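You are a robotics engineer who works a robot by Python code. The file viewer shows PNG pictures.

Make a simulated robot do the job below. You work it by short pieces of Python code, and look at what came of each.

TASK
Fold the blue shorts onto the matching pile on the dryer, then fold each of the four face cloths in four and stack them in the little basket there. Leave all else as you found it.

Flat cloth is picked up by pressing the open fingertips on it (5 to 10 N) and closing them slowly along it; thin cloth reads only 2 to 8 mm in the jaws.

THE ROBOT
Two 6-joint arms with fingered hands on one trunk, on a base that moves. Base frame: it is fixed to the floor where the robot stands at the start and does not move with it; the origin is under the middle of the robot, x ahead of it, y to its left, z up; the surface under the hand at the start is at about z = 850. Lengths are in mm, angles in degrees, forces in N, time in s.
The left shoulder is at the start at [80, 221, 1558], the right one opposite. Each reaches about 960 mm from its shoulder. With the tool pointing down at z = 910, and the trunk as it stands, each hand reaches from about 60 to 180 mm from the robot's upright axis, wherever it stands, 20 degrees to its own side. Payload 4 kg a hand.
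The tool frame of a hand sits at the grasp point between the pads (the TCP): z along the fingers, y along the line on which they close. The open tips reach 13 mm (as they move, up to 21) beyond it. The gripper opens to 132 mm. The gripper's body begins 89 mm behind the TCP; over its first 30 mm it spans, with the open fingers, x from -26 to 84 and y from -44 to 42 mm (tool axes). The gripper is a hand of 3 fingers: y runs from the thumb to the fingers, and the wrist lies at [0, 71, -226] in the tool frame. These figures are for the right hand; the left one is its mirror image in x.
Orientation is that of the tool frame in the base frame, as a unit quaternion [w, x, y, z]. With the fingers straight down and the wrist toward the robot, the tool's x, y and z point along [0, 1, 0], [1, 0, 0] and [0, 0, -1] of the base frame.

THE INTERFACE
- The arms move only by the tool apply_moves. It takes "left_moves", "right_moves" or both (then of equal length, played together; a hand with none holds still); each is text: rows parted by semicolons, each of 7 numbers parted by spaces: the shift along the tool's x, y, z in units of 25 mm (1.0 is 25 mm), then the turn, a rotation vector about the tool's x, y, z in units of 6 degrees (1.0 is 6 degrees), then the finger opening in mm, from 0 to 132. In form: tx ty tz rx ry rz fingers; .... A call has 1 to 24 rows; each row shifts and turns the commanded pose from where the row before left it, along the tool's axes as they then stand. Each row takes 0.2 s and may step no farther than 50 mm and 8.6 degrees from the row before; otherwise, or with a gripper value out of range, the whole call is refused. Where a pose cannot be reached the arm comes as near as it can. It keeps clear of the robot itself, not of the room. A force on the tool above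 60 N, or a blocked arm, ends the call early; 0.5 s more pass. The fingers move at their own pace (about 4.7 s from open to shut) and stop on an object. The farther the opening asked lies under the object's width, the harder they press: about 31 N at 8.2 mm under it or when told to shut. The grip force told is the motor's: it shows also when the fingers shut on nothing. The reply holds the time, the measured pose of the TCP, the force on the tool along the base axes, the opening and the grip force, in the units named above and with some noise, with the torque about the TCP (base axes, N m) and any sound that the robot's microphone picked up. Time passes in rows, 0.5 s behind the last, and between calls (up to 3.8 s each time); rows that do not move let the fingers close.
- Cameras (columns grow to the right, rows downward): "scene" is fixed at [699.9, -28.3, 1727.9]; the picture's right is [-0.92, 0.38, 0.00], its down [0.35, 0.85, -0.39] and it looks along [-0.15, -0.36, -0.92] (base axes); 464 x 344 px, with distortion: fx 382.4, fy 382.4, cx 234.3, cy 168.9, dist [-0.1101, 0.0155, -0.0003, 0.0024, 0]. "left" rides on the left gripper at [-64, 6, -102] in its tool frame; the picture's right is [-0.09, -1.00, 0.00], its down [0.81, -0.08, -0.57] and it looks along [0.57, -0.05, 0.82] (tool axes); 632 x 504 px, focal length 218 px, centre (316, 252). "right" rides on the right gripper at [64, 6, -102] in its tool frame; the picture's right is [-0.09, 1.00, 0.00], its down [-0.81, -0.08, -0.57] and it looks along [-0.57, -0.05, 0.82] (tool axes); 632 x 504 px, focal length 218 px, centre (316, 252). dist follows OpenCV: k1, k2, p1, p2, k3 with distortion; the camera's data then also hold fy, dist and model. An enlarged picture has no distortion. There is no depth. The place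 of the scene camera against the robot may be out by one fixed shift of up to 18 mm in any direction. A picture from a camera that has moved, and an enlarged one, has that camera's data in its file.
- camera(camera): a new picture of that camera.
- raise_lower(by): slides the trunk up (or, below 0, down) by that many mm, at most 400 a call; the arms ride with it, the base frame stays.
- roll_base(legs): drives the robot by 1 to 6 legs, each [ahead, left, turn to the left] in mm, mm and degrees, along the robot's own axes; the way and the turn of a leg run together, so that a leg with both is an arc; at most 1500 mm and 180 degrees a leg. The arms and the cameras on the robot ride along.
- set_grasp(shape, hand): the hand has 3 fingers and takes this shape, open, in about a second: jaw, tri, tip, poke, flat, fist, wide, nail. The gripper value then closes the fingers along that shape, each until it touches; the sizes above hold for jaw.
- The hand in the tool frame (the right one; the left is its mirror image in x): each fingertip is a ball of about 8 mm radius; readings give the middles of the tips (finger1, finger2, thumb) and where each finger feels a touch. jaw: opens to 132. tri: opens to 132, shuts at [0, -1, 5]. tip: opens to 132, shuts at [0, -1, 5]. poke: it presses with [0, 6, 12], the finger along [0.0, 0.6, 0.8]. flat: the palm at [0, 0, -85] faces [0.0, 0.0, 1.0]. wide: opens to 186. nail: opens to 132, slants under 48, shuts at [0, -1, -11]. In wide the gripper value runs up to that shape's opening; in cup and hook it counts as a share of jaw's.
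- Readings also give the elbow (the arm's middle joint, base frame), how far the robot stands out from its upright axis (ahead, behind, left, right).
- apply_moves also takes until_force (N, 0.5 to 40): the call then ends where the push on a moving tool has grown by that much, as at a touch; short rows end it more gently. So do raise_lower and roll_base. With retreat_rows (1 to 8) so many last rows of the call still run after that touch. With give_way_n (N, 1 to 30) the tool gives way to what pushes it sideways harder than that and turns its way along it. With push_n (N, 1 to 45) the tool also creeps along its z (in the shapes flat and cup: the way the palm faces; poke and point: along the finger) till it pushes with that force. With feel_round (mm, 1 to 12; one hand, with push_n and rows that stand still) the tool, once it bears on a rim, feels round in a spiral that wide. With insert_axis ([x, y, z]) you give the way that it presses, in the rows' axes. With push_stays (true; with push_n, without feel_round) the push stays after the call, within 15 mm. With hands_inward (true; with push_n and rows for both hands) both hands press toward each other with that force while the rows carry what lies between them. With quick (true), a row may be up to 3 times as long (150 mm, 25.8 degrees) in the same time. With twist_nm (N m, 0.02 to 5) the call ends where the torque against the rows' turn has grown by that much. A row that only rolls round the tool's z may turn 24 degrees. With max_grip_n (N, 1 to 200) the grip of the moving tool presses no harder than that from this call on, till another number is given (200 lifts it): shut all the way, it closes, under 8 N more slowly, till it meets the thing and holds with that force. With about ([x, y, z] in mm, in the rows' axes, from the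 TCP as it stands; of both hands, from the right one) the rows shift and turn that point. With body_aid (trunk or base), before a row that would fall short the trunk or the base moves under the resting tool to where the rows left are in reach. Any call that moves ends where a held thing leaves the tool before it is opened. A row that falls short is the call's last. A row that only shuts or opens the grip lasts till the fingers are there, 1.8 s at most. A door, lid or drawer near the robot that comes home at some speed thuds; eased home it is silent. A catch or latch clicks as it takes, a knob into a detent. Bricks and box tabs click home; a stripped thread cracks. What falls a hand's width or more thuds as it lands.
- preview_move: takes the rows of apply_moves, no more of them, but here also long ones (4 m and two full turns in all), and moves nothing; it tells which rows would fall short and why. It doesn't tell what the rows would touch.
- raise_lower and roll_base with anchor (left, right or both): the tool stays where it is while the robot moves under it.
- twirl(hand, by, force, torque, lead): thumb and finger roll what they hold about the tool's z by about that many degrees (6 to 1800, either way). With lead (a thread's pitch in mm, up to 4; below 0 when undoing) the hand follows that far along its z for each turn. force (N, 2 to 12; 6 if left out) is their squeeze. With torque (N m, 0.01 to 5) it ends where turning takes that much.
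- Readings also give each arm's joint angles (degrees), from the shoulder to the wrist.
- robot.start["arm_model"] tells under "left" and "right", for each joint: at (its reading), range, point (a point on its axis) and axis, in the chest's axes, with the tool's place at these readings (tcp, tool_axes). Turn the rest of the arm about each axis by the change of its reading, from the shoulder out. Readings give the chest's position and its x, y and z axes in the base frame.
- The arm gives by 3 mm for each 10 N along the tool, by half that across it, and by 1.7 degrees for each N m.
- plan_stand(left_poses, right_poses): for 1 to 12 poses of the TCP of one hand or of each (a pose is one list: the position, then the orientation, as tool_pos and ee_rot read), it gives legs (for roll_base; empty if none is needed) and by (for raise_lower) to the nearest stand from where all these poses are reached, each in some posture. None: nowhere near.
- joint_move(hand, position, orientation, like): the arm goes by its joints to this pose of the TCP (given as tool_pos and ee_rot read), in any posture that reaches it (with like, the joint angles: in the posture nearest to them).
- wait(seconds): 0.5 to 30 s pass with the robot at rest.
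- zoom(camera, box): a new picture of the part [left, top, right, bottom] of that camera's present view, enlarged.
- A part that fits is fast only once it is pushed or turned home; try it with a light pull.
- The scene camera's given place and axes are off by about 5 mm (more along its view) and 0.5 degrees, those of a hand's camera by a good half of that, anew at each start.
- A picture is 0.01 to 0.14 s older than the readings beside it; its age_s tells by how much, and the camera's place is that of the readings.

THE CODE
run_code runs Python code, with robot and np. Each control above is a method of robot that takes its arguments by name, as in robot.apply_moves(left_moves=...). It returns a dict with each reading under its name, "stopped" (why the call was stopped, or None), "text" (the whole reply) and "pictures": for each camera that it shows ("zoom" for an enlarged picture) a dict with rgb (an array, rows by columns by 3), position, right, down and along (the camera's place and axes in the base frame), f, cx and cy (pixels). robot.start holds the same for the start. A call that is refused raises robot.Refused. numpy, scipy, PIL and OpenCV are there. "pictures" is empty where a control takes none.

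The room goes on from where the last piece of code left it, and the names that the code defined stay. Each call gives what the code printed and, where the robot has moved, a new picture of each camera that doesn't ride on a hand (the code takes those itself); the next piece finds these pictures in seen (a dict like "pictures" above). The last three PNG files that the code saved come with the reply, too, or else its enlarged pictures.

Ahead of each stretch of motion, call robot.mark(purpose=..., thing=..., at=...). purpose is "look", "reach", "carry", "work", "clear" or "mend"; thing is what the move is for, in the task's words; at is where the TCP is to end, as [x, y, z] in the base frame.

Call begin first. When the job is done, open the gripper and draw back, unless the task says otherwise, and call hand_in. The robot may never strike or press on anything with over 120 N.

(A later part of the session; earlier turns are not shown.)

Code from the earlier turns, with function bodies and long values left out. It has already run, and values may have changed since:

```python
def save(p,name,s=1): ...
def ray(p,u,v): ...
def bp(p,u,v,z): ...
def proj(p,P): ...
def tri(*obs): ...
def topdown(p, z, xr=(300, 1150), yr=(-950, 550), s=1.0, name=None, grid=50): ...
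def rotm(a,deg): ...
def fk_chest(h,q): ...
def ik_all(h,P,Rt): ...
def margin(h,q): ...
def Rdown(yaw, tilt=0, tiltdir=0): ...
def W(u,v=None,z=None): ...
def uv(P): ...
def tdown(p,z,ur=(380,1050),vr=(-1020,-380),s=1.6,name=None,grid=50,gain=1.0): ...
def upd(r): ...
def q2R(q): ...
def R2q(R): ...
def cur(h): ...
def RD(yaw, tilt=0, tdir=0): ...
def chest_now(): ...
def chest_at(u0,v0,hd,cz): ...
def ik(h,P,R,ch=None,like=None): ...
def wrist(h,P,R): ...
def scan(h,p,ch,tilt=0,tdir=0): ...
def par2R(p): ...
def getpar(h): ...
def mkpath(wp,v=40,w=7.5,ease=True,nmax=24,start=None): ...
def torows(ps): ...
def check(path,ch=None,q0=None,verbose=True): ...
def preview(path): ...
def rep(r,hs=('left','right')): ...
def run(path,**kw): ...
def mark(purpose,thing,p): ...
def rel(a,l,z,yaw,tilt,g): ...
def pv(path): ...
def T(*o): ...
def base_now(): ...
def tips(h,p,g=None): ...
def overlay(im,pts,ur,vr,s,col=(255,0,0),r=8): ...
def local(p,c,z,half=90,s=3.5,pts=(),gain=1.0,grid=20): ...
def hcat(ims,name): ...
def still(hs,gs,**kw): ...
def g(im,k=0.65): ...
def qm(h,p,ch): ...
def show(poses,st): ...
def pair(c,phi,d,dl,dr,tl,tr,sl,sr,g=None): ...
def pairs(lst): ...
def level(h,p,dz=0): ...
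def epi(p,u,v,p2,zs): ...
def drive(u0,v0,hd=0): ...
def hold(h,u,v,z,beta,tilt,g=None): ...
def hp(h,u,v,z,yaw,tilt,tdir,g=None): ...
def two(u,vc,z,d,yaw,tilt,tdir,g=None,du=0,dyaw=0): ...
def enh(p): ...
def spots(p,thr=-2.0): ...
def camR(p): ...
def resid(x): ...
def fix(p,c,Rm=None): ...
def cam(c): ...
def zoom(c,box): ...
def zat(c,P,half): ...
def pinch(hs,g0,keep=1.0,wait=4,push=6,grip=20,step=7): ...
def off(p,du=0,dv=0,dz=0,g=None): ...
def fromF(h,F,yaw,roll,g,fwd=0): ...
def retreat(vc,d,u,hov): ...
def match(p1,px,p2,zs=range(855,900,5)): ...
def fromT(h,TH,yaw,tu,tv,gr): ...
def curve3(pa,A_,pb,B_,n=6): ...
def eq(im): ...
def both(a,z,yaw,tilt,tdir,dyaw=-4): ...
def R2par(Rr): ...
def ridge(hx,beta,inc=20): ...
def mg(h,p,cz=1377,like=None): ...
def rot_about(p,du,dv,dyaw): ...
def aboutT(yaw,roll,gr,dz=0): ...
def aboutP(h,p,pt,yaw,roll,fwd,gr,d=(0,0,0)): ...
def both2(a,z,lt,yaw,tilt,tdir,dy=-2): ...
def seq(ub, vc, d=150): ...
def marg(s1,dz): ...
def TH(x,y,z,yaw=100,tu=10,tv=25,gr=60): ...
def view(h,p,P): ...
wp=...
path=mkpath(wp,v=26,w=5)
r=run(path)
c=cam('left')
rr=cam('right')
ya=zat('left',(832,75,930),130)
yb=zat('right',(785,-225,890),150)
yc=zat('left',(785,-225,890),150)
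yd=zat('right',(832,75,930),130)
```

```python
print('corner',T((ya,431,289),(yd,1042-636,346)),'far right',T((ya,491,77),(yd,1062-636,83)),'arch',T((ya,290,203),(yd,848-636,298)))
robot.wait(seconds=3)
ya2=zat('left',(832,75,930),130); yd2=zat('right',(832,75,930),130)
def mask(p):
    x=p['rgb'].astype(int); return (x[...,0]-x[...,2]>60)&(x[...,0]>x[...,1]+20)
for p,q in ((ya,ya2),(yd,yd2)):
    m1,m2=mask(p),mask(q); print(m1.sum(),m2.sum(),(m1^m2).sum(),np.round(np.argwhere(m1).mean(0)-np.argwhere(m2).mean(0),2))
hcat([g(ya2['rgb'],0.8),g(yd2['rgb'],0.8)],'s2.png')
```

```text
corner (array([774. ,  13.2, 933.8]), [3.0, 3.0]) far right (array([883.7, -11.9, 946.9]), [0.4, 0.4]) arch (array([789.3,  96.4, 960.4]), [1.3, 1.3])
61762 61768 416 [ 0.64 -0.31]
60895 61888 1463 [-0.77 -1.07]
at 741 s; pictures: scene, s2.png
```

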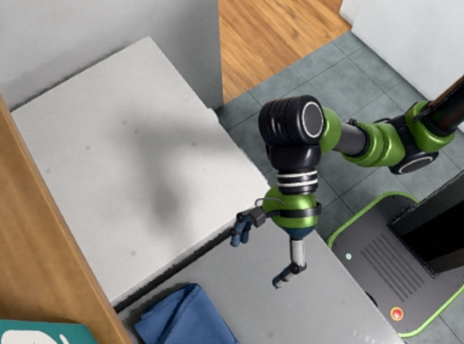

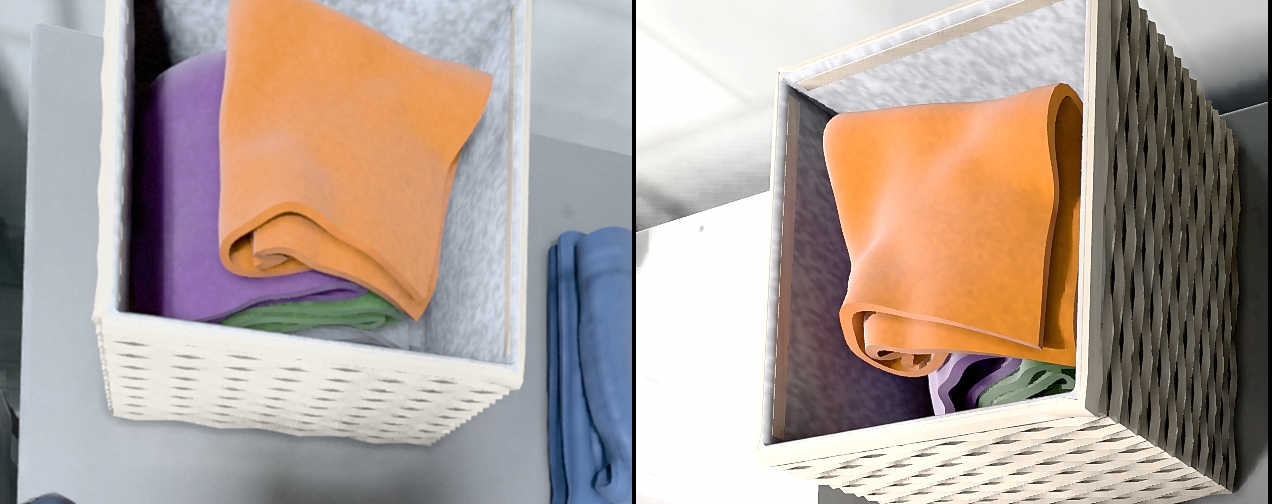

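Request:
hand_in()

```text
Handed in.
```

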